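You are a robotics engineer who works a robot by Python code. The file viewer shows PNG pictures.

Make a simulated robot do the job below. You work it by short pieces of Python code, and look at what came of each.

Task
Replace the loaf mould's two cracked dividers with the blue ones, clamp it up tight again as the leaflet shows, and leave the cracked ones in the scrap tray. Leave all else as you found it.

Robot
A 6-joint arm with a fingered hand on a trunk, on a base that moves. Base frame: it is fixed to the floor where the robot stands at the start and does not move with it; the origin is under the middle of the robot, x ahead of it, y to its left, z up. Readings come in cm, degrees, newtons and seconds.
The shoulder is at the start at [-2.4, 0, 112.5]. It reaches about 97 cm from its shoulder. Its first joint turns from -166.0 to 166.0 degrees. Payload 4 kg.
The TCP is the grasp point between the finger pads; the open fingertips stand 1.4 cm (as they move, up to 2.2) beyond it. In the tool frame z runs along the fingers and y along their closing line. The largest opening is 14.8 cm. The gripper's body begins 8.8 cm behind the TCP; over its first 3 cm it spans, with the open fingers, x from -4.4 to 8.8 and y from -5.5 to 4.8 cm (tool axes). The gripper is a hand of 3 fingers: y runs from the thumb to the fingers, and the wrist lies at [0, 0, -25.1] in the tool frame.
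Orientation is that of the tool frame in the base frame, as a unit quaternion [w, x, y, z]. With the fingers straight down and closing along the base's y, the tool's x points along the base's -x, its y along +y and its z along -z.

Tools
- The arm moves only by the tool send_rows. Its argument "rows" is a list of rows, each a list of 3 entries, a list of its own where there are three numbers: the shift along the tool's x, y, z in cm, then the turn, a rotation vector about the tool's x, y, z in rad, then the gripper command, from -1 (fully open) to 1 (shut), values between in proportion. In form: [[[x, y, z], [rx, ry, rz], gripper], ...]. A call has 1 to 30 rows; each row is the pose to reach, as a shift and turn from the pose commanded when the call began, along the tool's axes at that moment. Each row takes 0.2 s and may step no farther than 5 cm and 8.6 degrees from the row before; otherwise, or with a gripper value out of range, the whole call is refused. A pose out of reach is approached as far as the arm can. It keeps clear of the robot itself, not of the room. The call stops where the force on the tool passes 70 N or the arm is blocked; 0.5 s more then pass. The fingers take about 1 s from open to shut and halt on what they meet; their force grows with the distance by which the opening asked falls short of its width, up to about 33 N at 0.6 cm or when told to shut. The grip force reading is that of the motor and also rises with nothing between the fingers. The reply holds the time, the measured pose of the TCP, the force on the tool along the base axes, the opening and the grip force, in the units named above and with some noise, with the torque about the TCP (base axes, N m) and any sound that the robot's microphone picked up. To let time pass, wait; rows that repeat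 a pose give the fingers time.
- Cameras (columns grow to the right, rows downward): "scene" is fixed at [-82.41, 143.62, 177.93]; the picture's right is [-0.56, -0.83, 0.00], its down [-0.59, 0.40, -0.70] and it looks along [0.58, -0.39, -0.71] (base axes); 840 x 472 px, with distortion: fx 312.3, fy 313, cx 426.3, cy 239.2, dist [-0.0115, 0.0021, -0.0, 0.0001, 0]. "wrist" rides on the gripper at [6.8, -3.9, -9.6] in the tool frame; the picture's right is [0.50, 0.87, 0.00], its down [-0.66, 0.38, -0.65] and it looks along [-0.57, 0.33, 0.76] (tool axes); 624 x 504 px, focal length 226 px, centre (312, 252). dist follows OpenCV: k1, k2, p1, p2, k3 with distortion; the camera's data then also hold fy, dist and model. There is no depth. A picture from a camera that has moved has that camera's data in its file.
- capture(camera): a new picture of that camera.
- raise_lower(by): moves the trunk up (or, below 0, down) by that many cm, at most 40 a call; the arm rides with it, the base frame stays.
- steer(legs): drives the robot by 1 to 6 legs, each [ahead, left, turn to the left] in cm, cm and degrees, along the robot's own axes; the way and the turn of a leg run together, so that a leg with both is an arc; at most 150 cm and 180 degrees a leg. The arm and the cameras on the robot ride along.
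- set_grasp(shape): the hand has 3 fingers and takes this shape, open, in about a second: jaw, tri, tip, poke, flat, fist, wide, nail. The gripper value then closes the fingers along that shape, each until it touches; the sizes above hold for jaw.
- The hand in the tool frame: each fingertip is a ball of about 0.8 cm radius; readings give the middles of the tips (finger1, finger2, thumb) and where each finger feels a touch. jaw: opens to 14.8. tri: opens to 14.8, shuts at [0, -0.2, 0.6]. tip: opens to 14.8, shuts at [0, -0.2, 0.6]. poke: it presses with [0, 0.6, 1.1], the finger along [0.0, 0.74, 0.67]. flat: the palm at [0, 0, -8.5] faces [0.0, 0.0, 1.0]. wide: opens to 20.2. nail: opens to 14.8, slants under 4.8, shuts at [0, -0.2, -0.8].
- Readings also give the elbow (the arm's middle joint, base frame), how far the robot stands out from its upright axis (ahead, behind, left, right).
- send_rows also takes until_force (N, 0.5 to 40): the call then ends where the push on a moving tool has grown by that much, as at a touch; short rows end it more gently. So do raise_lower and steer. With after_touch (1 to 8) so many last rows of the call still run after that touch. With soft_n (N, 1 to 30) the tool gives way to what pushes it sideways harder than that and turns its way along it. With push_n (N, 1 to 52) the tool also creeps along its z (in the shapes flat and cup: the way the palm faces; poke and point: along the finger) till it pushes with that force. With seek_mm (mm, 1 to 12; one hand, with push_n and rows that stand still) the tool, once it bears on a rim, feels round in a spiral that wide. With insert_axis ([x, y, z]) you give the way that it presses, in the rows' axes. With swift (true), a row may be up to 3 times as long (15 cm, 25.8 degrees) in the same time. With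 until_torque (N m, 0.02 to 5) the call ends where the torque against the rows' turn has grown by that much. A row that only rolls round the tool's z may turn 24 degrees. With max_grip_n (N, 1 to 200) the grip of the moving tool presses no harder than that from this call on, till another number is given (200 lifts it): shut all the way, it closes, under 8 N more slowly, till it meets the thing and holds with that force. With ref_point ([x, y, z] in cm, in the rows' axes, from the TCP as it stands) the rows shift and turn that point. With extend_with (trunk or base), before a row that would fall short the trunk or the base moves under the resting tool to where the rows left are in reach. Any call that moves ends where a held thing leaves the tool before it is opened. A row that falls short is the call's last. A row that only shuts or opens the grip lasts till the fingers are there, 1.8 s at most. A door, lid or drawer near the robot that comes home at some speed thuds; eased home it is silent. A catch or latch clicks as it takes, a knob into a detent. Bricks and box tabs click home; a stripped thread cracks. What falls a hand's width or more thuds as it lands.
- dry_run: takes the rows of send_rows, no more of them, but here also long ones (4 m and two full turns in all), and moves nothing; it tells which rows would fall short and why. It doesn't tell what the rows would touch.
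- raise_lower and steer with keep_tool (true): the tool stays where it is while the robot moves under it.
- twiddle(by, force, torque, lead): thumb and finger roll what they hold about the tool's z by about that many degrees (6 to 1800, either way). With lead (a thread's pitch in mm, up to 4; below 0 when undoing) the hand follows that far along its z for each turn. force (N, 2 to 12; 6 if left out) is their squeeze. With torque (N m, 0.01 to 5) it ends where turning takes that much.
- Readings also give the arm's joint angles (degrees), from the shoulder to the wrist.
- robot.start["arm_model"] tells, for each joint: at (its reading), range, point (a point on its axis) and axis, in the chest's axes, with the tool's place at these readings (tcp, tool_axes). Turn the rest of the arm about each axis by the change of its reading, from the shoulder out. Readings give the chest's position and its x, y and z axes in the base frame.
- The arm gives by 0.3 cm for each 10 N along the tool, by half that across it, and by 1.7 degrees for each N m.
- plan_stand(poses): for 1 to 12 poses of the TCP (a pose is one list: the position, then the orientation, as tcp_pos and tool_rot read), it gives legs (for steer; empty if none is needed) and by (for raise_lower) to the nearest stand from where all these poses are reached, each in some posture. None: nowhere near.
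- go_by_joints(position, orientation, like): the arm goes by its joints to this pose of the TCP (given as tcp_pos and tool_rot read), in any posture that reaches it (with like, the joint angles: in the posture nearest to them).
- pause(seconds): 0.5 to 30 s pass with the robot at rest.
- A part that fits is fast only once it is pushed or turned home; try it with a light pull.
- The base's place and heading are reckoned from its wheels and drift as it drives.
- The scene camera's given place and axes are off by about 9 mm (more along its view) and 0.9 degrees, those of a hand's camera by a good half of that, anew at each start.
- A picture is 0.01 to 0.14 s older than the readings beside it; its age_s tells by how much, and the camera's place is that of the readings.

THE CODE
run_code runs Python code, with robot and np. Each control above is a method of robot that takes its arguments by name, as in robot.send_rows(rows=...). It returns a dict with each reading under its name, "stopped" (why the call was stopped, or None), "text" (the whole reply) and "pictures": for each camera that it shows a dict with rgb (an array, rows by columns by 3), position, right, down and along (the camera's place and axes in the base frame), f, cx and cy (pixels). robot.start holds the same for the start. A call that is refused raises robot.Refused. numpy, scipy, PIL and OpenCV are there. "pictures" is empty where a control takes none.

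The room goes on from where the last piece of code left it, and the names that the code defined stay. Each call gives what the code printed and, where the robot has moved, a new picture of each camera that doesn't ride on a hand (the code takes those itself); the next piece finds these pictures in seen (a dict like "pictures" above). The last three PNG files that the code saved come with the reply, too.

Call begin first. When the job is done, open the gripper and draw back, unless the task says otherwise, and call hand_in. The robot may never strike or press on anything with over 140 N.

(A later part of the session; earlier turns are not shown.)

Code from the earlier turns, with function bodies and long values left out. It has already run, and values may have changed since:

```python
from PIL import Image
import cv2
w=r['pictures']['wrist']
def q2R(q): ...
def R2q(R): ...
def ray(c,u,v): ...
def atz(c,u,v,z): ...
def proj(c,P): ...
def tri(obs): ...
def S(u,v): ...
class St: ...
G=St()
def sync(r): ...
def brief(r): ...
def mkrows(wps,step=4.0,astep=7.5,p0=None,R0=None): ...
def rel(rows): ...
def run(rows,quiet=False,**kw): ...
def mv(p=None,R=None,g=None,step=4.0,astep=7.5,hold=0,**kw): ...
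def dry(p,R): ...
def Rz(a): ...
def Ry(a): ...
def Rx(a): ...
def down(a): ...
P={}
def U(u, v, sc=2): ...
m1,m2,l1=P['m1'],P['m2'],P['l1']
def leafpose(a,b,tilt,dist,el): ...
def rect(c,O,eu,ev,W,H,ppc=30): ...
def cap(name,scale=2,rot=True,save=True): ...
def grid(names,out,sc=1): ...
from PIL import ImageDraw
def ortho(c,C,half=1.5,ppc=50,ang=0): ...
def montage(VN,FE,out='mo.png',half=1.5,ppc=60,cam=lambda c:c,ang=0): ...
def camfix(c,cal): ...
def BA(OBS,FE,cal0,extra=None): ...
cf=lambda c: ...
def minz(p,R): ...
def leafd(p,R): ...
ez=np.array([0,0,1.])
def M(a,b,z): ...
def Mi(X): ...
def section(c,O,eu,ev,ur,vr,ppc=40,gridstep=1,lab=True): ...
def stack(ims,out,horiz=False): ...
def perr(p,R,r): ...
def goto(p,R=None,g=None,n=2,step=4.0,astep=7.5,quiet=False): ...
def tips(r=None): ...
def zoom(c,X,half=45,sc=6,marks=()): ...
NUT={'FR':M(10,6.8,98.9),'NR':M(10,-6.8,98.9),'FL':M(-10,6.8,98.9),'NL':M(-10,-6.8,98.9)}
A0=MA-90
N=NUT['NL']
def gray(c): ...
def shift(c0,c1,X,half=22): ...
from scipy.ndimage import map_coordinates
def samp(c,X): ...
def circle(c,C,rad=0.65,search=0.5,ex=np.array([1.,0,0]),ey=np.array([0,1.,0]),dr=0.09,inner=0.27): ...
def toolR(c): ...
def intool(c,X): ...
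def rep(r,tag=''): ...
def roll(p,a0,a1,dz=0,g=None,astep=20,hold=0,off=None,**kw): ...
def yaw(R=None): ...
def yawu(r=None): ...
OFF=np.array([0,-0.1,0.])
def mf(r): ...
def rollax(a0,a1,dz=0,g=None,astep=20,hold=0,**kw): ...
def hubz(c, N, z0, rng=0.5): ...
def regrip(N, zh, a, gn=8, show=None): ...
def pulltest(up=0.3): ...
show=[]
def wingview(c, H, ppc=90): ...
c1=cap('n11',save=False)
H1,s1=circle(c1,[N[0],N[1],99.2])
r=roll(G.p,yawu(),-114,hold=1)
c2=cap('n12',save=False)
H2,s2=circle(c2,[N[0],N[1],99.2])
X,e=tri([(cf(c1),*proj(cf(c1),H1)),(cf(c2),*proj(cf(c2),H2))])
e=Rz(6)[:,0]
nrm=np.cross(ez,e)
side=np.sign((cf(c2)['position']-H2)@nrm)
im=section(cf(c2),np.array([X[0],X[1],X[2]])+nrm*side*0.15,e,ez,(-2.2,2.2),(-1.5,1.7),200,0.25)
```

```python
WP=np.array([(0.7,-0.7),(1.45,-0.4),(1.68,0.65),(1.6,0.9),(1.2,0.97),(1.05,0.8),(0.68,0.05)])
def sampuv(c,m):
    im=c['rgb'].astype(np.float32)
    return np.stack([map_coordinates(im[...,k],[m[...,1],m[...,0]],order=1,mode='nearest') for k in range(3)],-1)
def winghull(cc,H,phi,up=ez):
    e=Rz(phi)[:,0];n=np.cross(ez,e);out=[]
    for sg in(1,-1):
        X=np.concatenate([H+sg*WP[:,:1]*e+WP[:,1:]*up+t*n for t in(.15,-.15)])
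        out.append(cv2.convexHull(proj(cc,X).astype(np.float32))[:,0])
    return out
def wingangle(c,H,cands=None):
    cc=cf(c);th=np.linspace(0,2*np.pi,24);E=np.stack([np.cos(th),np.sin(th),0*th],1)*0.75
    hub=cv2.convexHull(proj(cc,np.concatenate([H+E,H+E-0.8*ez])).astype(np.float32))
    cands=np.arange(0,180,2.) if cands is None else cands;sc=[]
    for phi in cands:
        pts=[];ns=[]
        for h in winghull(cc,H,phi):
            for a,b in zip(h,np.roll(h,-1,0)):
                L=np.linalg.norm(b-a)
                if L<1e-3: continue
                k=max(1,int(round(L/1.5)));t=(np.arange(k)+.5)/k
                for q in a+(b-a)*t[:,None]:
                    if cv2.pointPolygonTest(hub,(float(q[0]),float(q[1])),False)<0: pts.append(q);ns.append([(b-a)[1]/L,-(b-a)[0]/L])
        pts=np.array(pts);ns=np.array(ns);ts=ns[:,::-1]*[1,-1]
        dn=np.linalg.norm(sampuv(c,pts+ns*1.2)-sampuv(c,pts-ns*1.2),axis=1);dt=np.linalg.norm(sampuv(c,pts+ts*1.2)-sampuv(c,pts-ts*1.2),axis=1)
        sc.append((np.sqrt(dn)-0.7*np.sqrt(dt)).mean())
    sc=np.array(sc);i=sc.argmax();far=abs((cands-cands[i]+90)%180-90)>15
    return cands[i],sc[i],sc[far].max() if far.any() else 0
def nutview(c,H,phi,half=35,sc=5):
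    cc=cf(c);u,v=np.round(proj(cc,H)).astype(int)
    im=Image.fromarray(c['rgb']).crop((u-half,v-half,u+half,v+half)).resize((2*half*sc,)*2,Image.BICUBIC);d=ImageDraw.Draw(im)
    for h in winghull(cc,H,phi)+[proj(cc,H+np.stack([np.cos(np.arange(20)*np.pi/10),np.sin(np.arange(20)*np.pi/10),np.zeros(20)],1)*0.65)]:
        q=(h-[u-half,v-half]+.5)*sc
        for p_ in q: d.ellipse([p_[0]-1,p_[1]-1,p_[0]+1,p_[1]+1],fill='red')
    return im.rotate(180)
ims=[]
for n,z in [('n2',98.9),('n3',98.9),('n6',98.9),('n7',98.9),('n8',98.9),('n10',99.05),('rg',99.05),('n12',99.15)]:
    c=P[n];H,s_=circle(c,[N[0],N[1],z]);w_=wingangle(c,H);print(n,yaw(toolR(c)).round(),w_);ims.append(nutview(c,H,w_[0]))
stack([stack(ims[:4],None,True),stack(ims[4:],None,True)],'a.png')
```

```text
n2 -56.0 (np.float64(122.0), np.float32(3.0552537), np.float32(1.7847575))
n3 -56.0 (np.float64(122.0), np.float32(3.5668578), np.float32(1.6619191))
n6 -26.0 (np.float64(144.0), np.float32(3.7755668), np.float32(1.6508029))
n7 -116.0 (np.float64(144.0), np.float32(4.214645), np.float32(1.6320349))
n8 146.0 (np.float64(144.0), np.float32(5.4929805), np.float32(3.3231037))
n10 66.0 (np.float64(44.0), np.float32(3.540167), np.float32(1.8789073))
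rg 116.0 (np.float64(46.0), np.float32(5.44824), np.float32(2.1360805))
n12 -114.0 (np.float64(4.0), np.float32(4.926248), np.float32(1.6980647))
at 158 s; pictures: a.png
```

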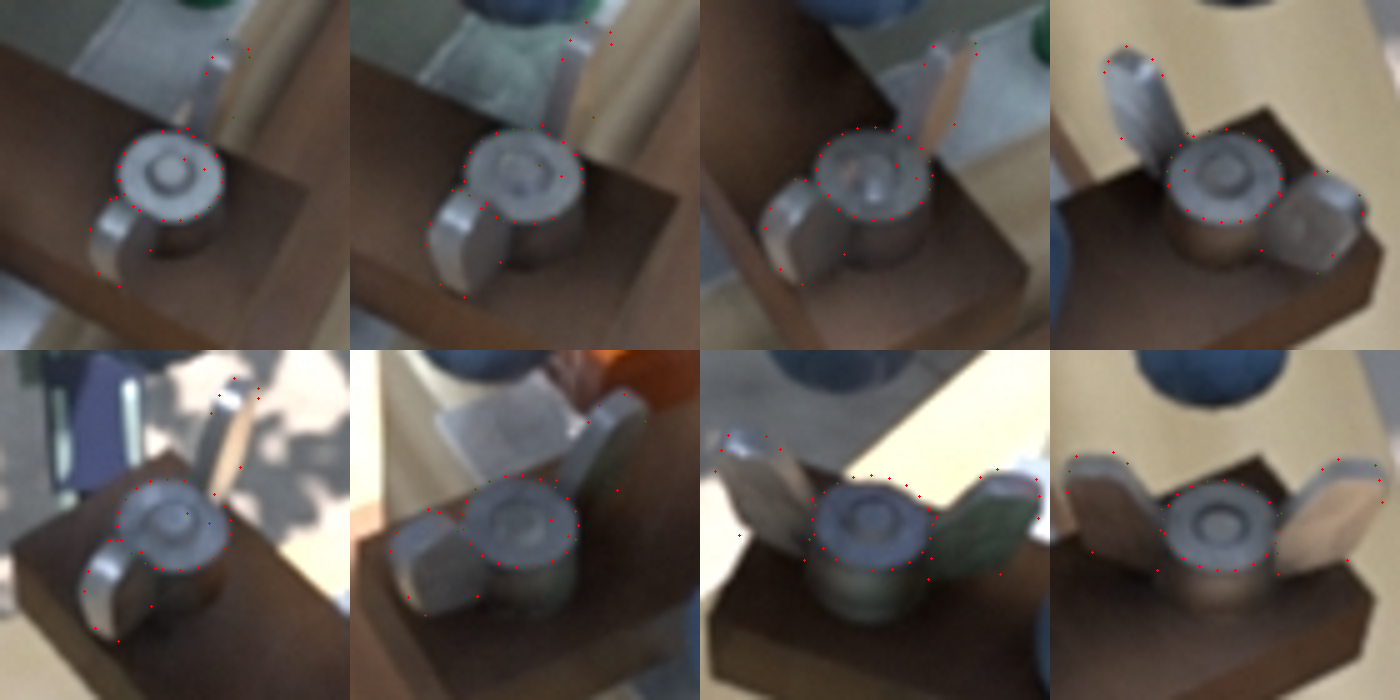

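```python
PITCH=0.125
ST={k:dict(zh=98.9,turn=0.,phi=A0%180) for k in NUT}
ST['NL'].update(zh=99.14,turn=600.,phi=4.)
def yrange(N):
    j1=-np.degrees(np.arctan2(N[1],N[0]+2.4)); return -262-j1+5,82-j1-5
def touches(r):
    return [None if t is None else np.array(t) for t in (r.get('touch') or [None]*3)]
def goodgrip(r):
    t=touches(r); return all(x is not None and np.hypot(x[0],x[1])<1.35 for x in t)
def look(k,search=0.4,cands=None):
    S_=ST[k];N=NUT[k]
    c=cap('rg',save=False);sync(G.last)
    H,s_=circle(c,[N[0],N[1],S_['zh']],search=search);w_=wingangle(c,H,cands)
    SHOW.append(nutview(c,H,w_[0],sc=3))
    return c,H,s_,w_
def backroll(k,a,ztcp):
    N=NUT[k];a0=yawu();n=max(1,int(np.ceil(abs(a-a0)/20)));pz=np.array([N[0],N[1],max(ztcp,G.p[2])+0.3])
    rows=[(pz,G.R,G.g)]+[(pz,down(a0+(a-a0)*i/n),G.g) for i in range(1,n+1)]
    rows+=[(np.array([N[0],N[1],ztcp])-down(a)@OFF,down(a),G.g)]*2
    return run(rows,quiet=True)
def takenut(k,a,gn=8,dzg=0.4):
    S_=ST[k];ztcp=max(99.62,S_['zh']+dzg)
    backroll(k,a,ztcp)
    for it in range(3):
        c,H,s_,w_=look(k,cands=S_['phi']+np.arange(-20,21,2.));t=intool(c,H);e=t[:2]-OFF[:2];ez_=ztcp-G.p[2]
        if (np.linalg.norm(e)<0.13 and abs(ez_)<0.13) or s_<5.5 or it==2: break
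        mv(G.p+G.R@[e[0],e[1],0]+[0,0,ez_],hold=1,quiet=True)
    print('  hub',(H-NUT[k])[:2],'sc %.1f'%s_,'tool',t,'phi',w_[0],'it',it)
    r=mv(g=1,hold=2,quiet=True,max_grip_n=gn);rep(r,'  grip')
    return r
def undo(k,nmax=1):
    S_=ST[k];lo,hi=yrange(NUT[k])
    for i in range(nmax):
        a=lo+(S_['phi']-lo)%60
        r=takenut(k,a)
        if not goodgrip(r): print('BAD GRIP');return 'bad'
        r=rollax(a,hi,dz=PITCH*(hi-a)/360,hold=2);rep(r,'  turned')
        if r['stopped']: return 'stop'
        r=pulltest(0.3)
        if mf(r)[2]>-2:
            r=pulltest(0.25);up=0.55
            if mf(r)[2]>-2: S_['turn']+=hi-a;print('FREE?',S_);return 'free'
        else: up=0.3
        run([(G.p-[0,0,up],G.R,1.0)]*2+[(G.p-[0,0,up],G.R,0.4)]*2,quiet=True)
        exp=S_['phi']+hi-a;S_['zh']+=PITCH*(hi-a)/360
        c,H,s_,w_=look(k,cands=exp+np.arange(-60,21,2.))
        S_['turn']+=w_[0]-S_['phi'];S_['phi']=w_[0]%180
        print(k,'lag %.0f'%(exp-w_[0]),'scores',np.array(w_[1:]),S_,'hub',(H-NUT[k])[:2],'tool',intool(c,H))
    return 'on'
def showall(out='a.png',n=6):
    if SHOW: stack([stack(SHOW[i:i+n],None,True) for i in range(0,len(SHOW),n)],out)
    SHOW.clear()
SHOW=[]
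print(undo('NL',2));showall()
```

```text
hub [ 0.06 -0.03] sc 8.6 tool [ 0.09 -0.1   0.38] phi 4.0 it 1
  grip pos [41.09, 7.16, 99.72] yaw 124.1 F [0.47, 1.09, 1.33] T [0.07, -0.06, 0.03] w 1.33 ff 1.3 touch [None, None, [0.17, -1.29, 1.26]]  
BAD GRIP
bad
at 163 s; pictures: scene, a.png
```

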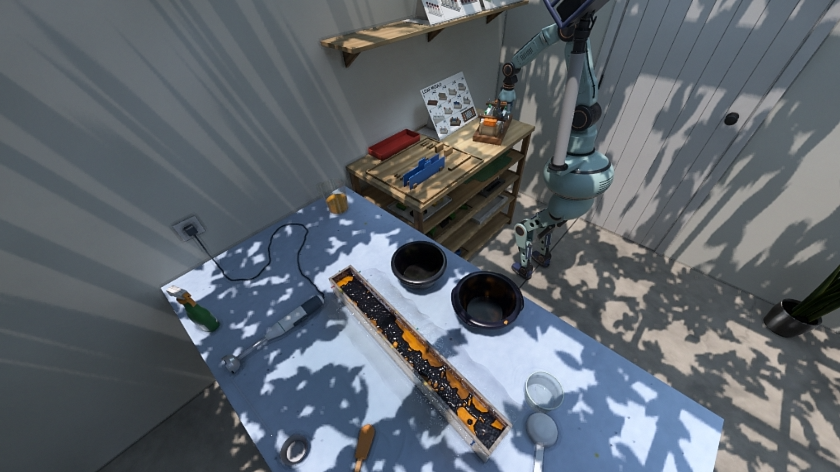

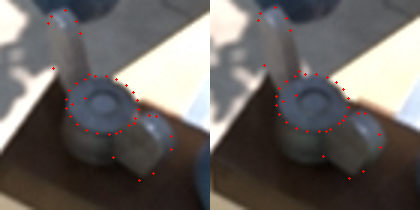

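```python
print(G.last['fingertips'])
c=cap('x',save=False);rep(G.last);print(G.last['fingertips']);zoom(c,N,half=70).save('a.png')
r=robot.pause(seconds=1);rep(r);print(r['fingertips'])
```

```text
[[1.69, 1.0, 0.57], [-1.48, 0.75, 0.56], [0.03, -1.33, 0.67]]
 pos [41.22, 7.15, 99.5] yaw 124.1 F [2.75, 5.16, 3.0] T [0.07, 0.0, 0.02] w 1.21 ff 8.1 touch [[0.74, 0.41, 0.45], [-0.49, 0.58, 0.45], [0.15, -0.74, 0.88]]  
[[1.21, 0.73, 0.41], [-1.09, 0.43, 0.41], [0.01, -1.08, 0.57]]
 pos [41.21, 7.15, 99.47] yaw 124.1 F [3.32, 5.99, 0.75] T [0.06, -0.04, -0.01] w 1.22 ff 7.4 touch [[0.73, 0.43, 0.37], [-0.47, 0.38, 0.38], [0.23, -0.64, 0.62]]  
[[1.21, 0.73, 0.41], [-0.98, 0.44, 0.37], [0.01, -1.08, 0.57]]
at 165 s; pictures: scene, a.png
```

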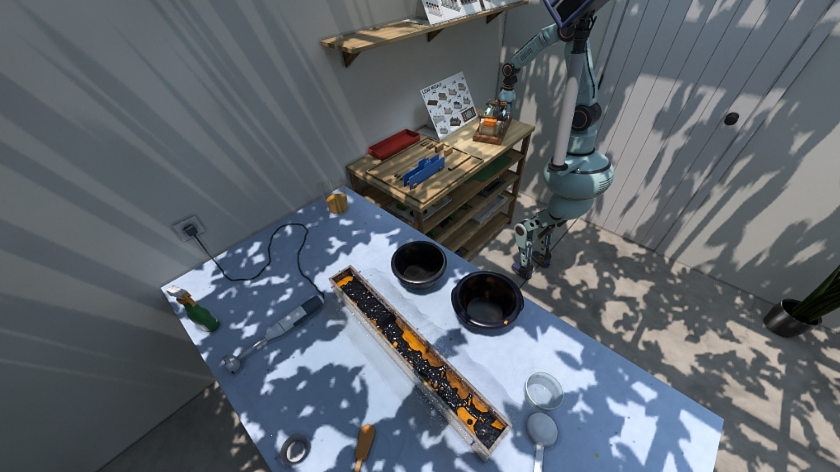

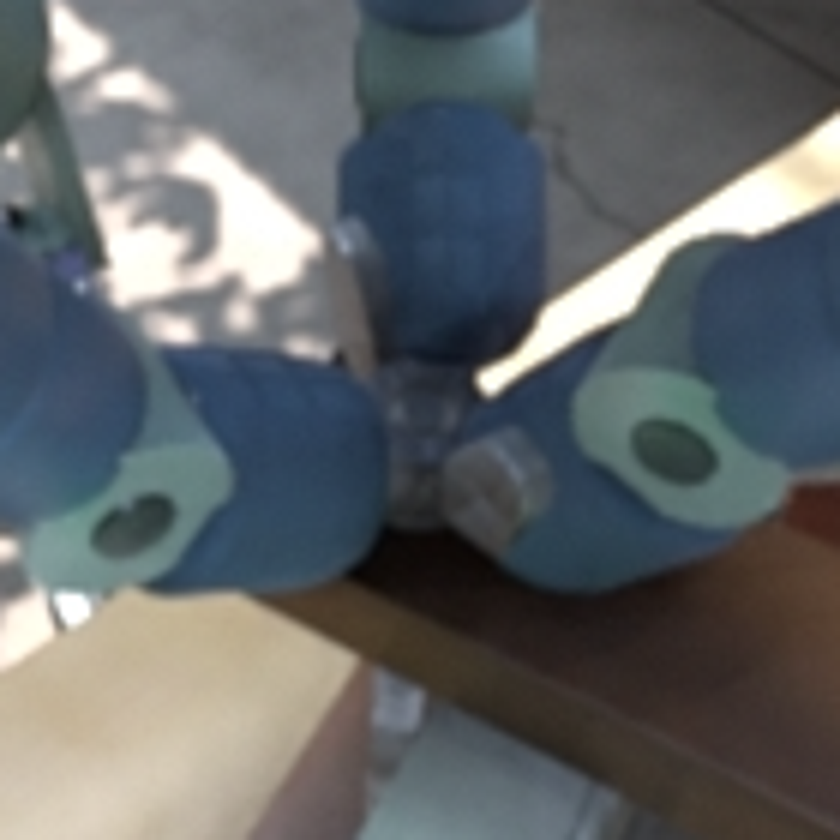

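```python
def setoff(a,phi):
    global OFF
    k=int(round(((a-phi)%180)/60))%3
    OFF=0.1*np.array([[0,-1,0],[-.866,.5,0],[.866,.5,0]][k])
setoff(-236,4)
lo,hi=yrange(N);t0=G.last['clock']
r=rollax(-236,-80,dz=0.1,hold=2,soft_n=2);rep(r,'  turned');print(r['tool_rot'],r['clock']-t0);print(r['text'][:400])
```

```text
turned pos [41.04, 6.85, 99.55] yaw -80.0 F [-1.5, -2.62, -0.09] T [0.03, 0.08, -0.04] w 1.12 ff 7.8 touch [[0.59, 0.54, 0.5], [-0.64, 0.63, 0.43], [-0.01, -0.39, 0.6]]  
[0.0, 0.643, 0.766, -0.004] 3.299999999999983
clock: 167.1
tcp_pos: [41.04, 6.85, 99.55]
tool_rot: [0.0, 0.643, 0.766, -0.004]
contact_force: [-2.0, -2.1, -0.5]
mean force: [-1.5, -2.62, -0.09]
torque: [0.03, 0.08, -0.04]
grip_width: 1.12
finger_force: 7.8
shape: tip
fingertips: [[1.21, 0.73, 0.41], [-1.01, 0.5, 0.47], [0.02, -0.9, 0.59]]
touch: [[0.59, 0.54, 0.5], [-0.64, 0.63, 0.43], [-0.01, -0.39, 0.6]]
joint angles: [-9.7, 13.5, 0.0, 113.
at 167 s; pictures: scene
```

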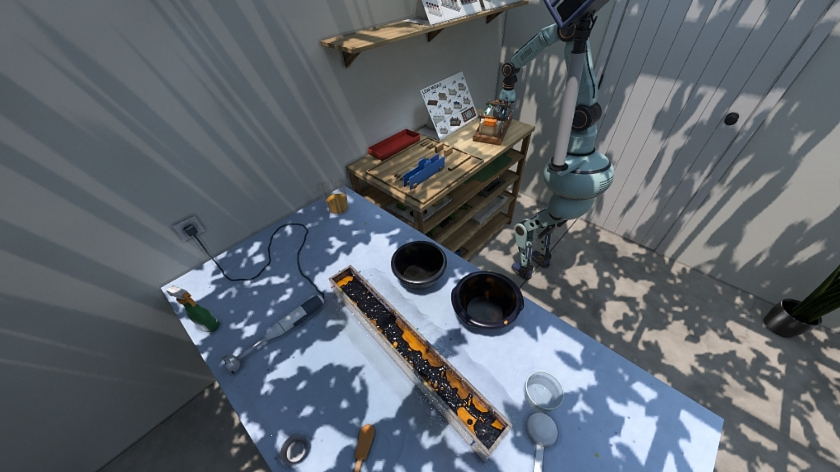

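```python
def rollax(a0,a1,dz=0,g=None,astep=20,hold=0,**kw):
    g=G.g if g is None else g
    A=G.p+G.R@OFF
    n=max(1,int(np.ceil(abs(a1-a0)/astep)))
    rows=[]
    for i in range(1,n+1):
        R=down(a0+(a1-a0)*i/n)
        rows.append((A-R@OFF+[0,0,dz*i/n],R,g))
    rows+=[rows[-1]]*hold
    return run(rows,quiet=True,**kw)
def close(gn,tries=3):
    r=mv(g=1,hold=3,quiet=True,max_grip_n=gn)
    for i in range(tries):
        if all(t is not None for t in touches(r)) and r['finger_force']>0.55*gn: break
        r=mv(hold=3,quiet=True)
    return r
def takenut(k,a,gn=8,dzg=0.4):
    S_=ST[k];ztcp=max(99.7,S_['zh']+dzg);setoff(a,S_['phi'])
    backroll(k,a,ztcp)
    for it in range(4):
        c,H,s_,w_=look(k,cands=S_['phi']+np.arange(-20,21,2.));t=intool(c,H);e=t[:2]-OFF[:2];ez_=ztcp-G.p[2]
        if (np.linalg.norm(e)<0.12 and abs(ez_)<0.13) or s_<5.5 or it==3: break
        SHOW.pop()
        mv(G.p+0.8*(G.R@[e[0],e[1],0]+[0,0,ez_]),hold=1,quiet=True)
    print('  hub',(H-NUT[k])[:2],'sc %.1f'%s_,'tool',t,'phi',w_[0],'it',it)
    r=close(gn);rep(r,'  grip')
    return r
def finish(k,a,hi):
    S_=ST[k]
    r=pulltest(0.3);up=0.3
    if mf(r)[2]>-2:
        r=pulltest(0.25);up=0.55
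        if mf(r)[2]>-2: print('FREE?',S_,hi-a);return 'free'
    run([(G.p-[0,0,up],G.R,1.0)]*2+[(G.p-[0,0,up],G.R,0.4)]*2,quiet=True)
    exp=S_['phi']+hi-a;S_['zh']+=PITCH*(hi-a)/360
    c,H,s_,w_=look(k,cands=exp+np.arange(-60,21,2.))
    S_['turn']+=w_[0]-S_['phi'];S_['phi']=w_[0]%180
    print(k,'lag %.0f'%(exp-w_[0]),'scores',np.array(w_[1:]),{a:round(float(b),2) for a,b in S_.items()},'hub',(H-NUT[k])[:2],'tool',intool(c,H))
    return 'on'
def undo(k,nmax=1):
    S_=ST[k];lo,hi=yrange(NUT[k])
    for i in range(nmax):
        a=lo+(S_['phi']-lo)%60
        r=takenut(k,a)
        if not goodgrip(r): print('BAD GRIP');return 'bad'
        r=rollax(a,hi,dz=PITCH*(hi-a)/360,hold=2,soft_n=2);rep(r,'  turned')
        if r['stopped']: return 'stop'
        if finish(k,a,hi)=='free': return 'free'
    return 'on'
r=rollax(-80,hi,dz=0.06,hold=2,soft_n=2);rep(r,'  turned')
st=finish('NL',-236,hi)
if st=='on': st=undo('NL',1)
print(st);showall()
```

```text
turned pos [41.4, 7.15, 99.78] yaw 86.1 F [3.15, 3.06, -0.19] T [0.03, 0.02, -0.03] w 0.99 ff 7.8 touch [[0.62, 0.49, 0.66], [-0.63, 0.6, 0.46], [0.0, -0.35, 0.68]]  
  pull pos [41.5, 7.07, 99.77] yaw 85.9 F [2.12, 1.4, -2.75] T [-0.03, 0.0, -0.03] w 0.98 ff 7.9 touch [[0.57, 0.49, 0.76], [-0.55, 0.7, 0.49], [0.04, -0.4, 0.77]]  
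NL lag 6 scores [8.   3.14] {'zh': 99.25, 'turn': 916.1, 'phi': 140.1} hub [ 0.01 -0.04] tool [0.18 0.08 0.39]
  hub [0.04 0.05] sc 9.9 tool [-0.12  0.01  0.34] phi 138.10242888526278 it 3
  grip pos [41.27, 6.8, 99.63] yaw 139.9 F [0.08, -0.7, 0.47] T [-0.03, -0.02, 0.01] w 1.15 ff 7.4 touch [[0.48, 0.19, 0.72], [-0.71, 0.16, 0.51], [-0.21, -0.82, 0.61]]  
  turned pos [41.08, 6.97, 99.89] yaw 86.7 F [-1.67, -2.63, 0.01] T [-0.02, 0.02, -0.04] w 1.16 ff 8.1 touch [[0.63, 0.21, 0.65], [-0.61, 0.18, 0.45], [-0.05, -0.92, 0.63]]  
  pull pos [40.99, 6.89, 99.87] yaw 86.7 F [-2.01, -1.9, -5.11] T [-0.04, 0.01, -0.07] w 1.14 ff 8.0 touch [[0.69, 0.2, 0.7], [-0.61, 0.16, 0.55], [-0.12, -0.79, 0.58]]  
NL lag 4 scores [5.17 3.47] {'zh': 99.36, 'turn': 1218.1, 'phi': 82.1} hub [ 0.13 -0.03] tool [ 0.24 -0.11  0.4 ]
on
at 191 s; pictures: scene, a.png
```

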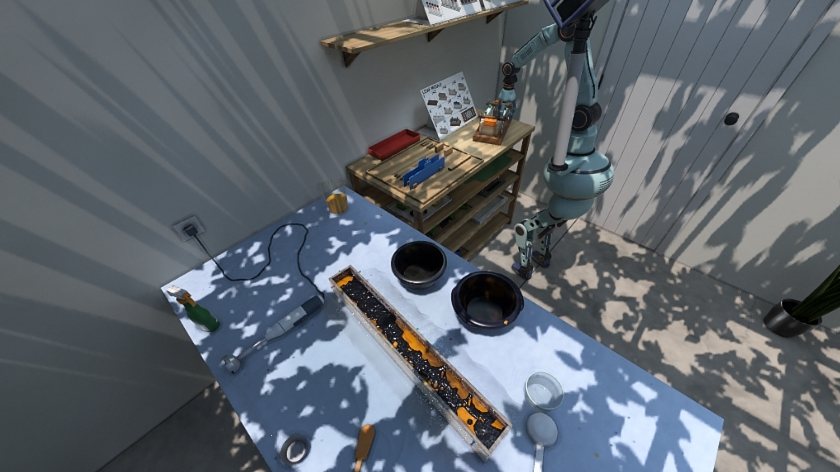

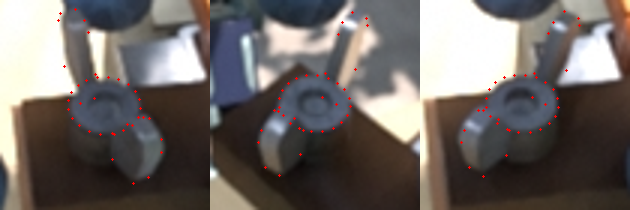

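```python
st=undo('NL',4);print(st);showall()
c=cap('x',save=False);zoom(c,N,half=70).save('b.png')
```

```text
hub [ 0.1  -0.09] sc 8.8 tool [0.01 0.09 0.43] phi 80.10242888526278 it 3
  grip pos [41.53, 7.0, 99.76] yaw 142.2 F [1.01, 0.27, 0.02] T [0.0, 0.03, -0.02] w 0.87 ff 7.8 touch [[0.43, 0.34, 0.53], [-0.75, 0.4, 0.6], [-0.24, -0.75, 0.69]]  
  turned pos [41.27, 6.89, 99.92] yaw 86.3 F [1.63, -1.12, 0.1] T [-0.02, -0.04, -0.05] w 0.86 ff 5.2 touch [[0.48, 0.3, 0.46], [-0.6, 0.5, 0.63], [-0.16, -0.59, 0.6]]  
  pull pos [41.23, 6.81, 100.32] yaw 86.2 F [1.43, 0.34, -0.52] T [-0.02, 0.02, 0.02] w 0.69 ff 5.4 touch [[0.44, 0.42, 0.6], [-0.56, 0.48, 0.61], [-0.14, -0.5, 0.71]]  
  pull pos [41.27, 7.02, 100.39] yaw 86.2 F [0.47, 0.06, -0.34] T [-0.02, -0.02, 0.0] w 0.74 ff 5.8 touch [[0.59, 0.36, 0.56], [-0.6, 0.62, 0.5], [-0.01, -0.39, 0.7]]  
FREE? {'zh': np.float64(99.35809112114072), 'turn': np.float64(1218.1024288852627), 'phi': np.float64(82.10242888526278)} 304.0
free
at 208 s; pictures: scene, a.png, b.png
```

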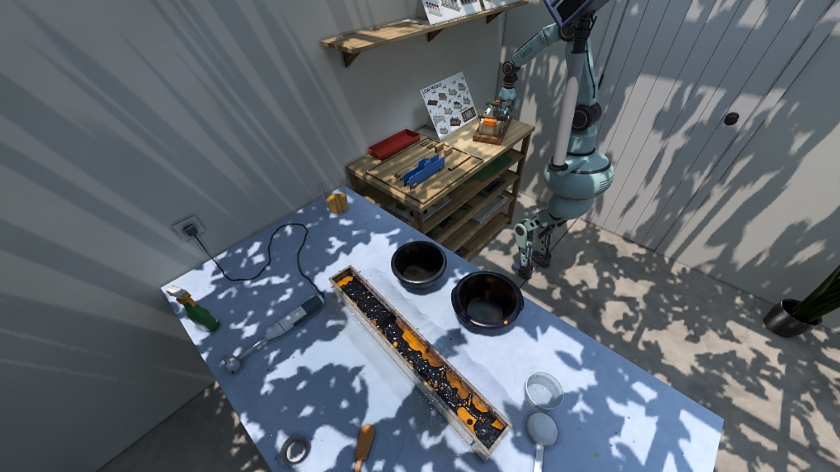

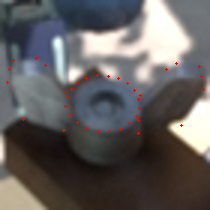

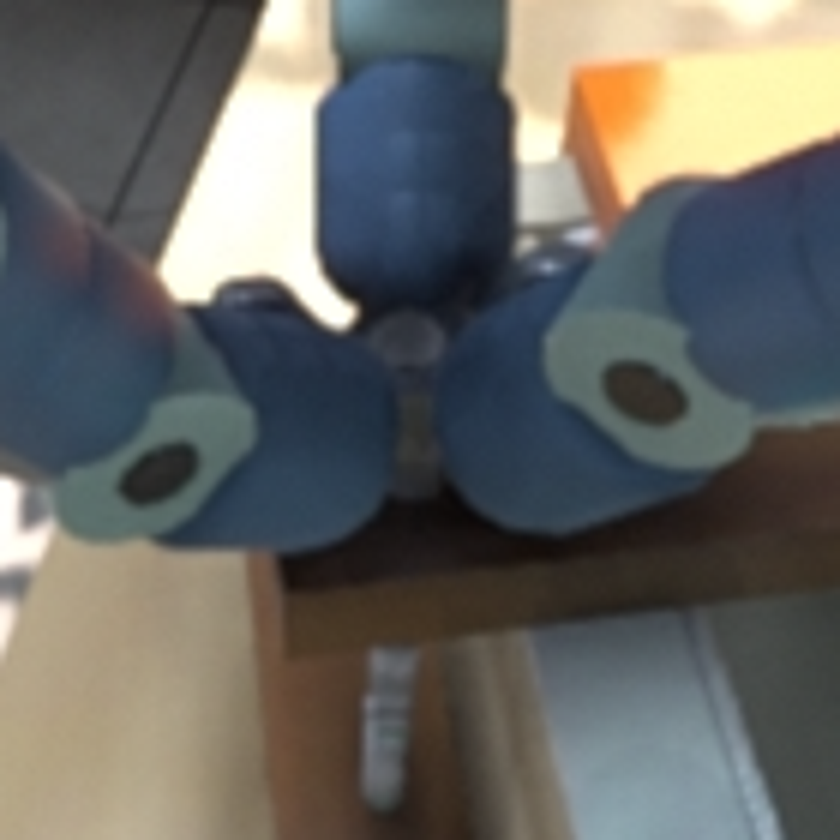

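```python
r=mv(G.p+[0,0,2.0],step=0.4,hold=1,quiet=True);rep(r);print(r['fingertips'])
c=cap('x',save=False)
T=c['tp'];R=toolR(c)
zoom(c,T+[0,0,-1],half=50,sc=9,marks=[T,T-0.5*ez,T-ez,T-1.5*ez]).save('b.png')
```

```text
pos [41.27, 6.94, 102.37] yaw 86.2 F [0.0, 0.1, 0.4] T [-0.04, 0.0, -0.01] w 0.63 ff 5.9 touch [[0.47, 0.52, 0.59], [-0.58, 0.62, 0.62], [-0.13, -0.49, 0.7]]  
[[1.01, 0.6, 0.55], [-1.08, 0.7, 0.57], [0.03, -1.03, 0.58]]
at 210 s; pictures: scene, b.png
```

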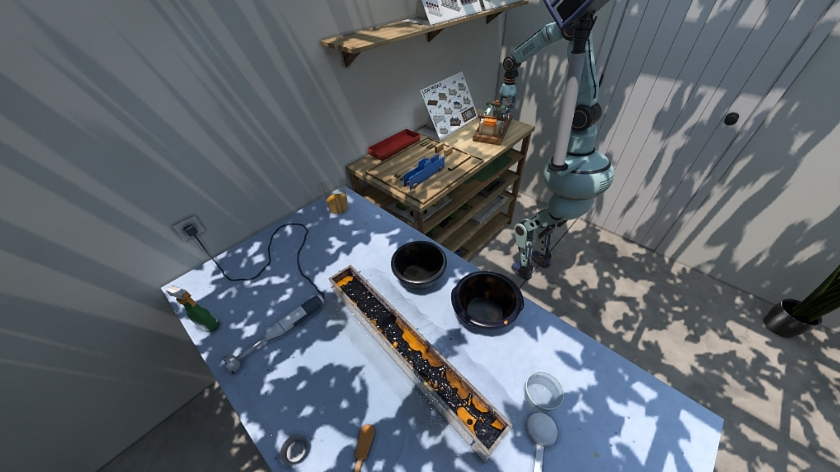

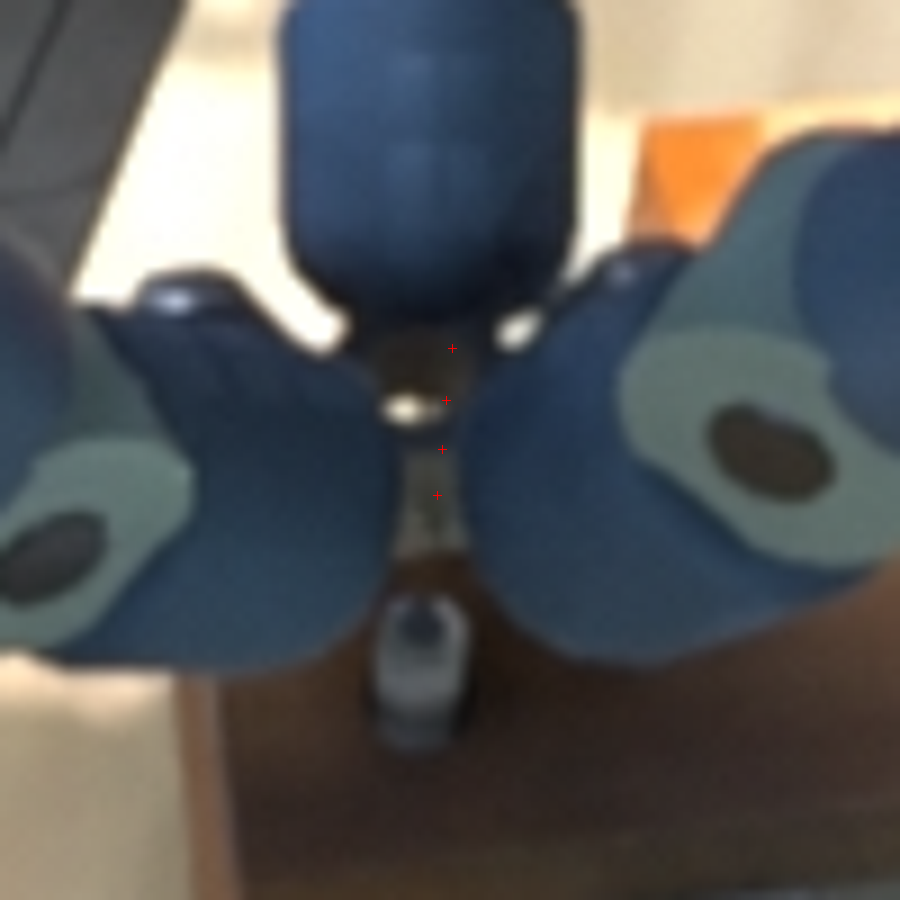

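```python
b1,b2=cf(P['b1']),cf(P['b2'])
for n,a,b in [('hole1',(313,877),(598,898)),('hole4',(539,885),(828,905)),('board corner',(619,491),(779,499)),('block',(470,676),(708,690)),('tray TR',(592,391),(731,397)),('tray NR',(586,460),(743,464))]:
    print(n,tri([(b1,*U(*a)),(b2,*U(*b))]))
print('bench corner',tri([(cf(w),525/2,224/2),(cf(m2),*U(1117,849))]))
bn=Rz(15)[:,0];bt=Rz(15)[:,1]
def B(n,t,z): return bn*n+bt*t+ez*z
def Bi(X): return np.array([X@bn,X@bt,X[2]])
stack([section(b1,ez*85.3,-bt,bn,(-55,0),(30,80),14,5),section(b2,ez*85.3,-bt,bn,(-80,-20),(30,90),12,5)],'a.png',True)
```

```text
hole1 (array([31.67, 52.03, 87.27]), array([0.07, 0.07]))
hole4 (array([34.93, 38.57, 87.1 ]), array([0.06, 0.06]))
board corner (array([67.99, 42.63, 86.33]), array([0.06, 0.06]))
block (array([44.69, 47.58, 89.58]), array([0.06, 0.06]))
tray TR (array([81.04, 49.75, 88.99]), array([0.02, 0.02]))
tray NR (array([70.3 , 47.08, 87.99]), array([0.15, 0.15]))
bench corner (array([ 40.3 , -23.04,  84.98]), array([0.18, 0.18]))
at 210 s; pictures: a.png
```

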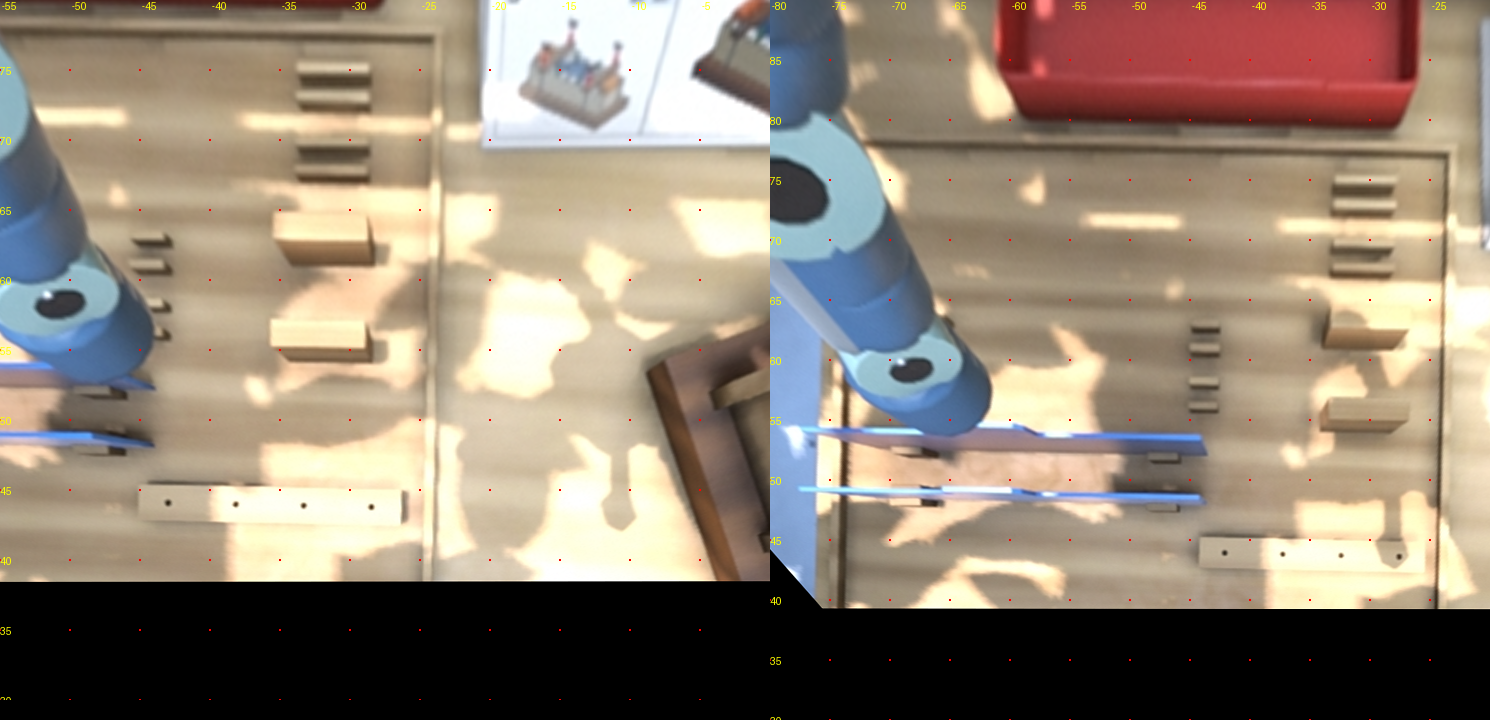

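```python
SPOT={'NL':B(38,18.5,85),'FL':B(44,18.5,85),'NR':B(50,18.5,85),'FR':B(56,18.5,85)}
def travel(p,a,zsafe=104.5,step=3.0,astep=8):
    sync(G.last);p=np.array(p,float);a0=yawu();rows=[]
    z=max(zsafe,G.p[2],p[2]);p1=np.array([G.p[0],G.p[1],z]);p2=np.array([p[0],p[1],z])
    rows=mkrows([(p1,down(a0),G.g)],step)
    n=max(1,int(np.ceil(max(np.linalg.norm(p2-p1)/step,abs(a-a0)/astep))))
    rows+=[(p1+(p2-p1)*i/n,down(a0+(a-a0)*i/n),G.g) for i in range(1,n+1)]
    rows+=mkrows([(p,down(a),G.g)],step,p0=p2,R0=down(a))
    rows+=[rows[-1]]
    return run(rows,quiet=True)
def descend(zmin,f=2.0,step=0.1):
    return mv([G.p[0],G.p[1],zmin],step=step,until_force=f,quiet=True)
S0=SPOT['NL']
r=travel(S0+[0,0,2.6],-45);rep(r)
c=cap('x');ims=[zoom(c,c['tp']-ez,half=50,sc=6)]
r=descend(85.8);rep(r)
c=cap('x',save=False);rep(G.last);ims.append(zoom(c,c['tp']-ez,half=50,sc=6));stack(ims,'a.png',True)
```

```text
pos [32.01, 27.94, 87.92] yaw -45.0 F [-0.7, -0.2, -0.3] T [0.0, -0.02, -0.02] w 0.77 ff 5.4 touch [[0.49, 0.5, 0.59], [-0.52, 0.59, 0.6], [-0.07, -0.35, 0.65]]  
t 219.8 pos [31.93, 27.8, 86.43] F [-0.3, 0.0, 0.1] T [0.02, -0.01, 0.0] w 0.83 ff 6.3 stop stopped in row 15: the force on the tool changed by as much as was asked; the commanded pose now lies on the row's line, as far along as the tool got
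   | touch: [[0.57, 0.55, 0.53], [-0.63, 0.61, 0.64], [-0.08, -0.52, 0.82]]
 pos [31.93, 27.8, 86.43] yaw -45.0 F [-0.3, 0.0, 0.1] T [0.02, -0.01, 0.0] w 0.83 ff 6.3 touch [[0.57, 0.55, 0.53], [-0.63, 0.61, 0.64], [-0.08, -0.52, 0.82]] stopped in row 15: the force on the tool changed by as much as was asked; the commanded pose now lies on the row's line, as far along as the tool got 
 pos [31.92, 27.8, 86.43] yaw -45.0 F [0.14, 0.1, 0.75] T [-0.03, 0.02, -0.05] w 0.82 ff 5.2 touch [[0.54, 0.52, 0.59], [-0.61, 0.55, 0.56], [-0.15, -0.54, 0.77]]
at 220 s; pictures: scene, x.png, a.png
```

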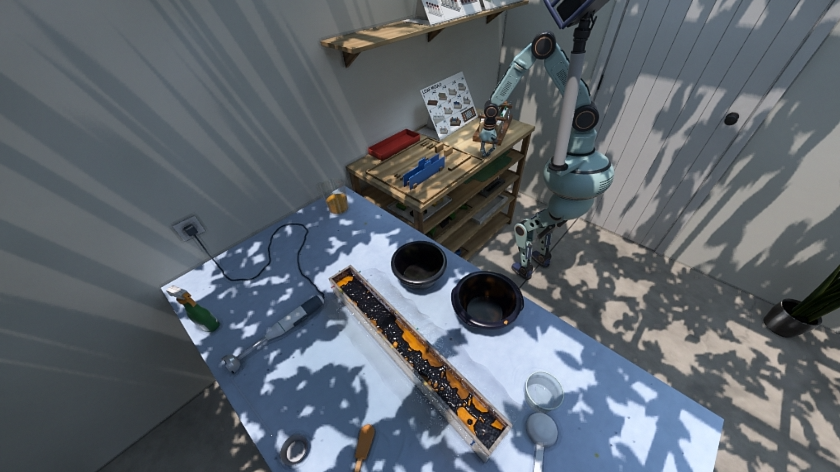

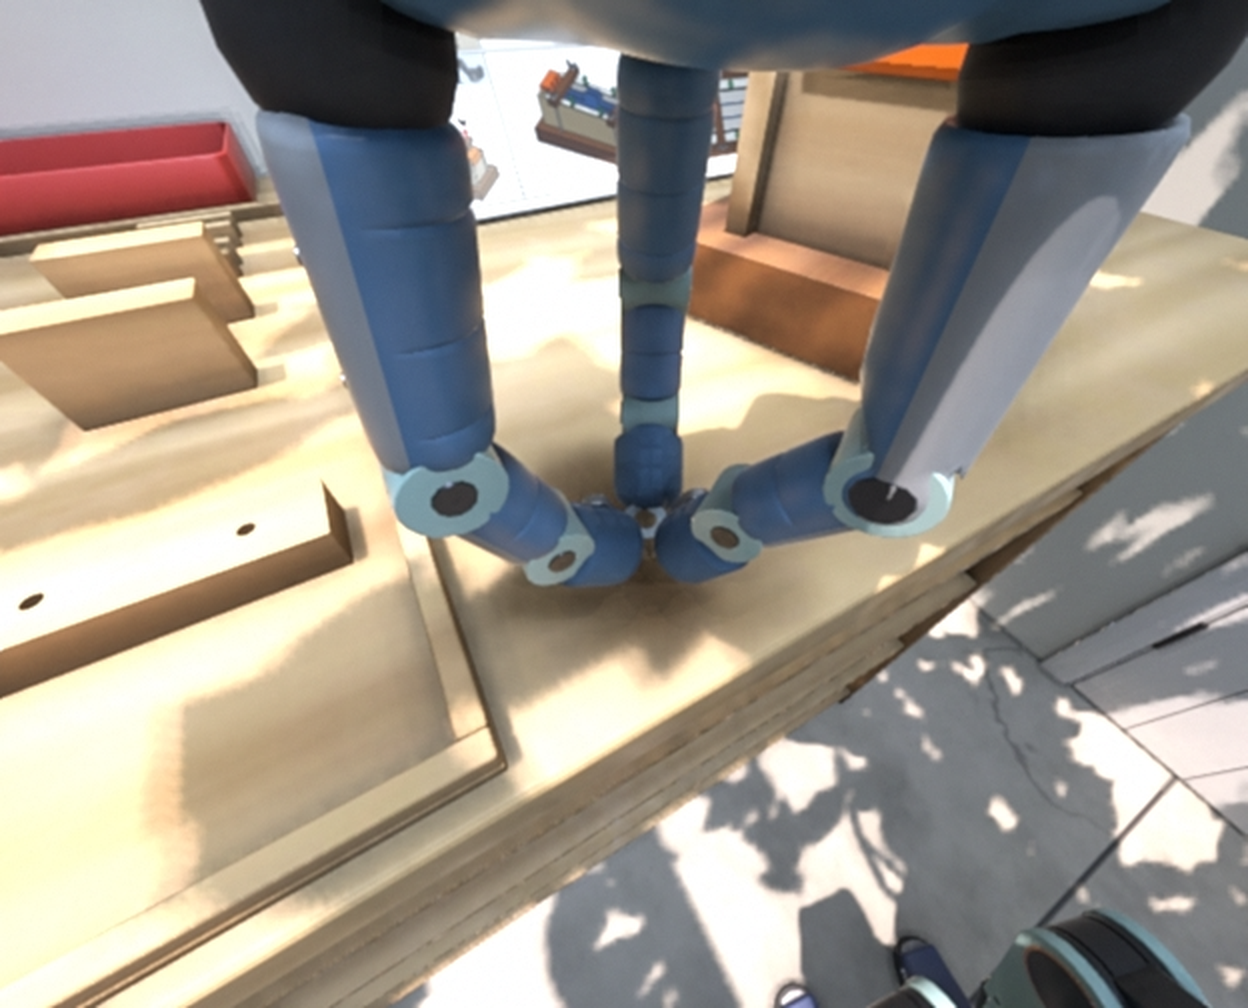

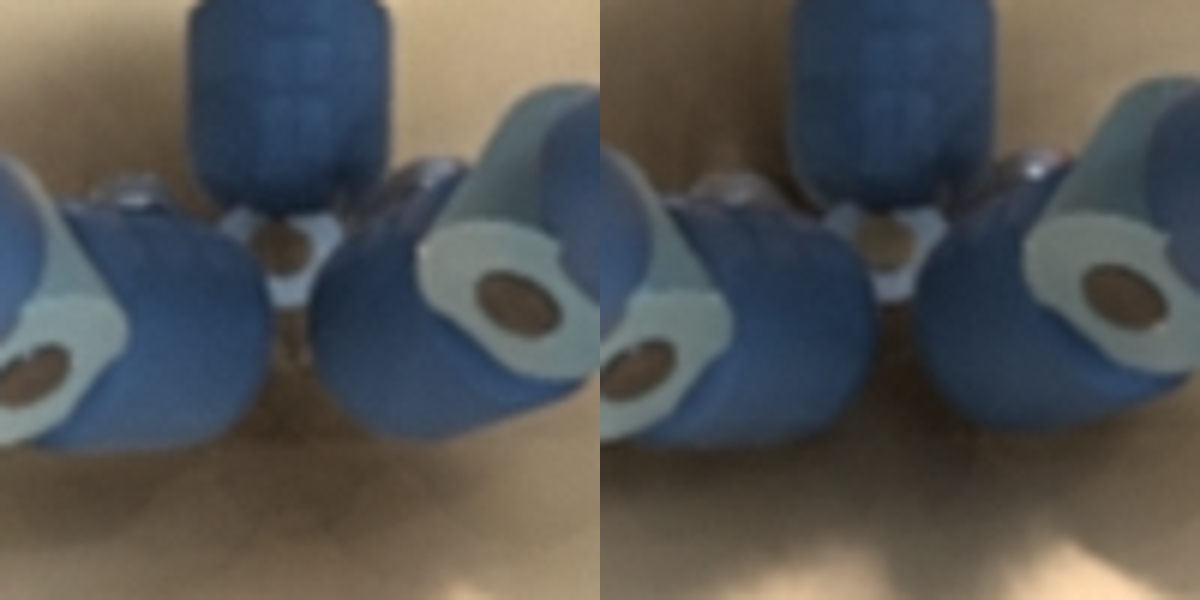

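```python
def release(gs=(0.82,0.82,0.74,0.66,0.55,0.45),up=0.15):
    rows=[(G.p,G.R,g) for g in gs[:3]]+[(G.p+[0,0,up],G.R,g) for g in gs[3:]]
    return run(rows,quiet=True)
r=release();rep(r)
r=mv(G.p+[0,0,1.0],hold=1,quiet=True)
c=cap('x',save=False);H,s_=circle(c,[S0[0],S0[1],85.85],search=0.6);w_=wingangle(c,H);print(H,s_,w_)
PARK={'NL':(H,w_[0])}
nutview(c,H,w_[0],half=50,sc=6).save('a.png')
```

```text
pos [31.93, 27.82, 86.6] yaw -45.0 F [0.18, -0.21, -0.18] T [-0.03, 0.01, 0.0] w 4.15 ff 0.1 touch None  
[32.19 27.9  85.85] 14.801908 (np.float64(78.0), np.float32(2.3492203), np.float32(1.7676213))
at 224 s; pictures: scene, a.png
```

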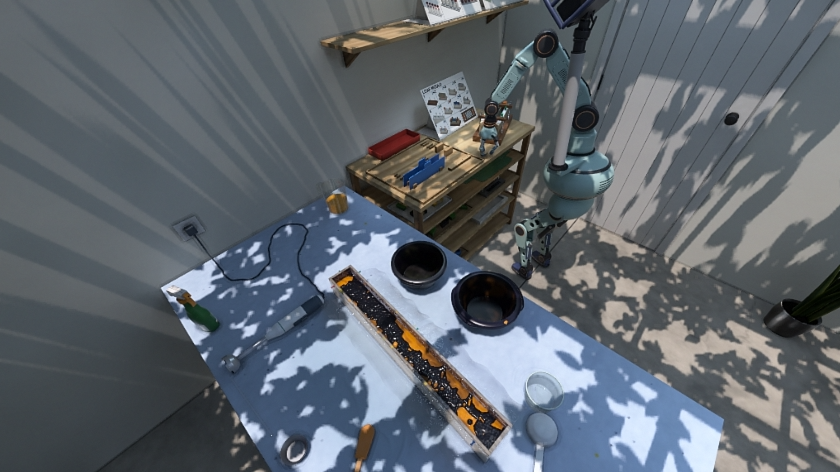

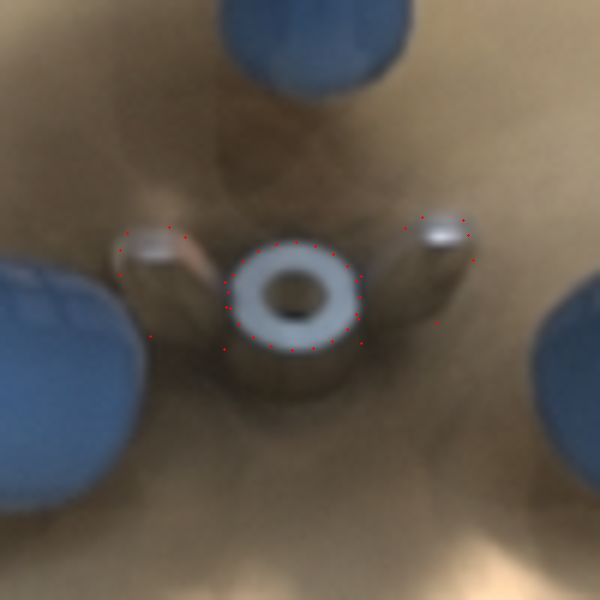

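```python
k='FL';N=NUT[k];lo,hi=yrange(N);a=lo+(ST[k]['phi']-lo)%60;print(lo,hi,a)
r=travel([N[0],N[1],102],a);rep(r)
c,H,s_,w_=look(k);print(H-N,s_,w_)
r=takenut(k,a)
if goodgrip(r):
    for i in range(8):
        r=rollax(a+5*i,a+5*i+5,astep=5,hold=2);rep(r,'%d'%(5*i+5))
showall()
```

```text
-242.0988846564515 91.9011153435485 -235.95999999999998
 pos [52.2, 14.59, 102.3] yaw 124.2 F [0.3, 0.0, 0.7] T [0.0, 0.03, -0.01] w 4.15 ff 0.1 touch None  
[0.11 0.07 0.  ] 10.402815 (np.float64(122.0), np.float32(5.5590606), np.float32(3.5665388))
  hub [-0.07  0.08] sc 7.3 tool [-0.03 -0.07  0.79] phi 128.04 it 2
  grip pos [52.3, 14.39, 99.78] yaw 123.7 F [-0.57, -0.3, 0.19] T [-0.02, 0.01, 0.0] w 1.07 ff 4.7 touch [[0.39, 0.0, 0.81], [-0.45, 0.18, 0.84], [-0.23, -0.9, 0.84]]  
5 pos [52.28, 14.35, 99.78] yaw 128.8 F [-0.09, -1.26, 2.5] T [0.01, 0.02, -0.03] w 1.06 ff 4.4 touch [[0.47, 0.15, 0.65], [-0.52, 0.15, 0.82], [-0.04, -0.89, 0.81]]  
10 pos [52.28, 14.34, 99.78] yaw 134.1 F [-0.48, -1.55, 2.86] T [0.02, -0.02, -0.01] w 1.06 ff 5.3 touch [[0.66, 0.02, 0.71], [-0.53, 0.02, 0.79], [0.18, -0.93, 0.99]]  
15 pos [52.19, 14.39, 99.68] yaw 139.1 F [-0.03, -1.14, 2.26] T [0.02, 0.0, -0.01] w 1.1 ff 5.4 touch [[0.57, 0.06, 0.64], [-0.41, 0.07, 0.78], [0.15, -0.88, 0.86]]  
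20 pos [52.2, 14.37, 99.69] yaw 143.7 F [-0.08, -1.32, 3.13] T [0.01, 0.01, -0.01] w 1.05 ff 5.1 touch [[0.72, -0.02, 0.62], [-0.42, 0.09, 0.78], [0.07, -0.95, 0.94]]  
25 pos [52.24, 14.38, 99.7] yaw 149.1 F [-0.62, -2.38, 3.15] T [0.0, 0.0, -0.03] w 1.07 ff 5.0 touch [[0.69, 0.08, 0.64], [-0.43, 0.1, 0.82], [0.18, -0.95, 0.97]]  
30 pos [52.26, 14.42, 99.87] yaw 153.8 F [0.21, -1.39, 2.63] T [0.03, -0.02, -0.02] w 1.07 ff 4.7 touch [[0.65, 0.06, 0.6], [-0.41, 0.15, 0.79], [0.09, -0.88, 0.83]]  
35 pos [52.3, 14.43, 99.87] yaw 159.0 F [-0.13, -2.53, 3.25] T [0.0, -0.02, -0.06] w 1.07 ff 5.3 touch [[0.69, 0.06, 0.58], [-0.4, 0.08, 0.86], [0.03, -0.93, 0.9]]  
40 pos [52.3, 14.45, 99.91] yaw 163.9 F [0.54, -3.09, 1.56] T [0.0, 0.0, -0.02] w 1.01 ff 5.1 touch [[0.72, 0.04, 0.7], [-0.3, 0.09, 0.97], [0.11, -0.85, 0.9]]
at 244 s; pictures: scene, a.png
```

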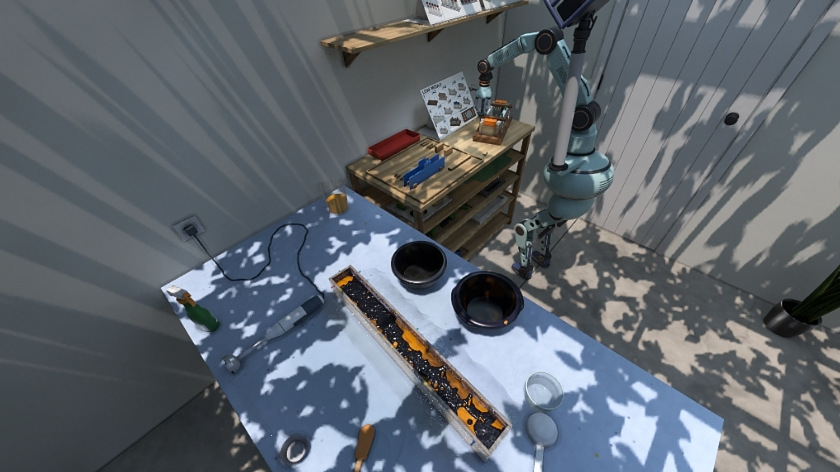

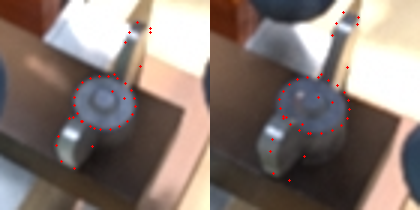

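```python
r=rollax(a+40,hi,dz=0.08,hold=2,soft_n=2);rep(r,'  turned')
st=finish(k,a,hi)
if st=='on': st=undo(k,2)
print(st);showall()
```

```text
turned pos [52.23, 14.8, 100.09] yaw 91.9 F [-4.23, -0.93, 1.2] T [-0.04, 0.06, -0.07] w 0.82 ff 8.0 touch [None, None, [-0.31, -0.82, 0.77]]  
  pull pos [52.31, 14.77, 100.59] yaw 92.1 F [-3.06, -0.22, -0.18] T [0.03, 0.0, -0.02] w 0.01 ff 6.2 touch [None, None, [-0.59, -0.58, 0.76]]  
  pull pos [52.28, 14.72, 100.6] yaw 92.1 F [-3.13, 0.15, -0.89] T [0.0, 0.01, -0.02] w 0.01 ff 7.8 touch None  
FREE? {'zh': 98.9, 'turn': 0.0, 'phi': 124.03999999999999} 327.8611153435485
free
at 250 s; pictures: scene
```

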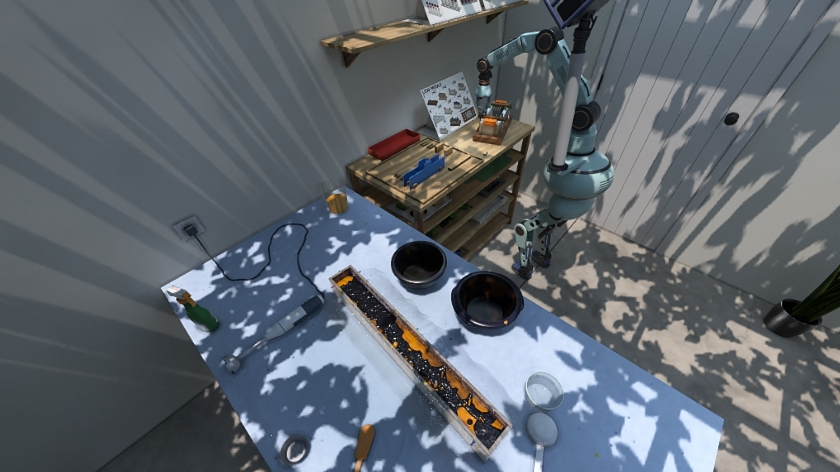

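```python
r=mv(g=0.4,hold=2,quiet=True);rep(r)
ST[k]['zh']=99.0
c,H,s_,w_=look(k);print(H-N,s_,w_);SHOW.clear()
nutview(c,H,w_[0],half=60,sc=6).save('a.png')
```

```text
pos [52.4, 14.86, 100.86] yaw 92.1 F [-0.81, 0.65, 0.09] T [0.04, 0.0, 0.02] w 4.49 ff 0.1 touch None  
[-0.03  0.12  0.1 ] 10.66628 (np.float64(70.0), np.float32(6.566258), np.float32(2.0557873))
at 252 s; pictures: scene, a.png
```

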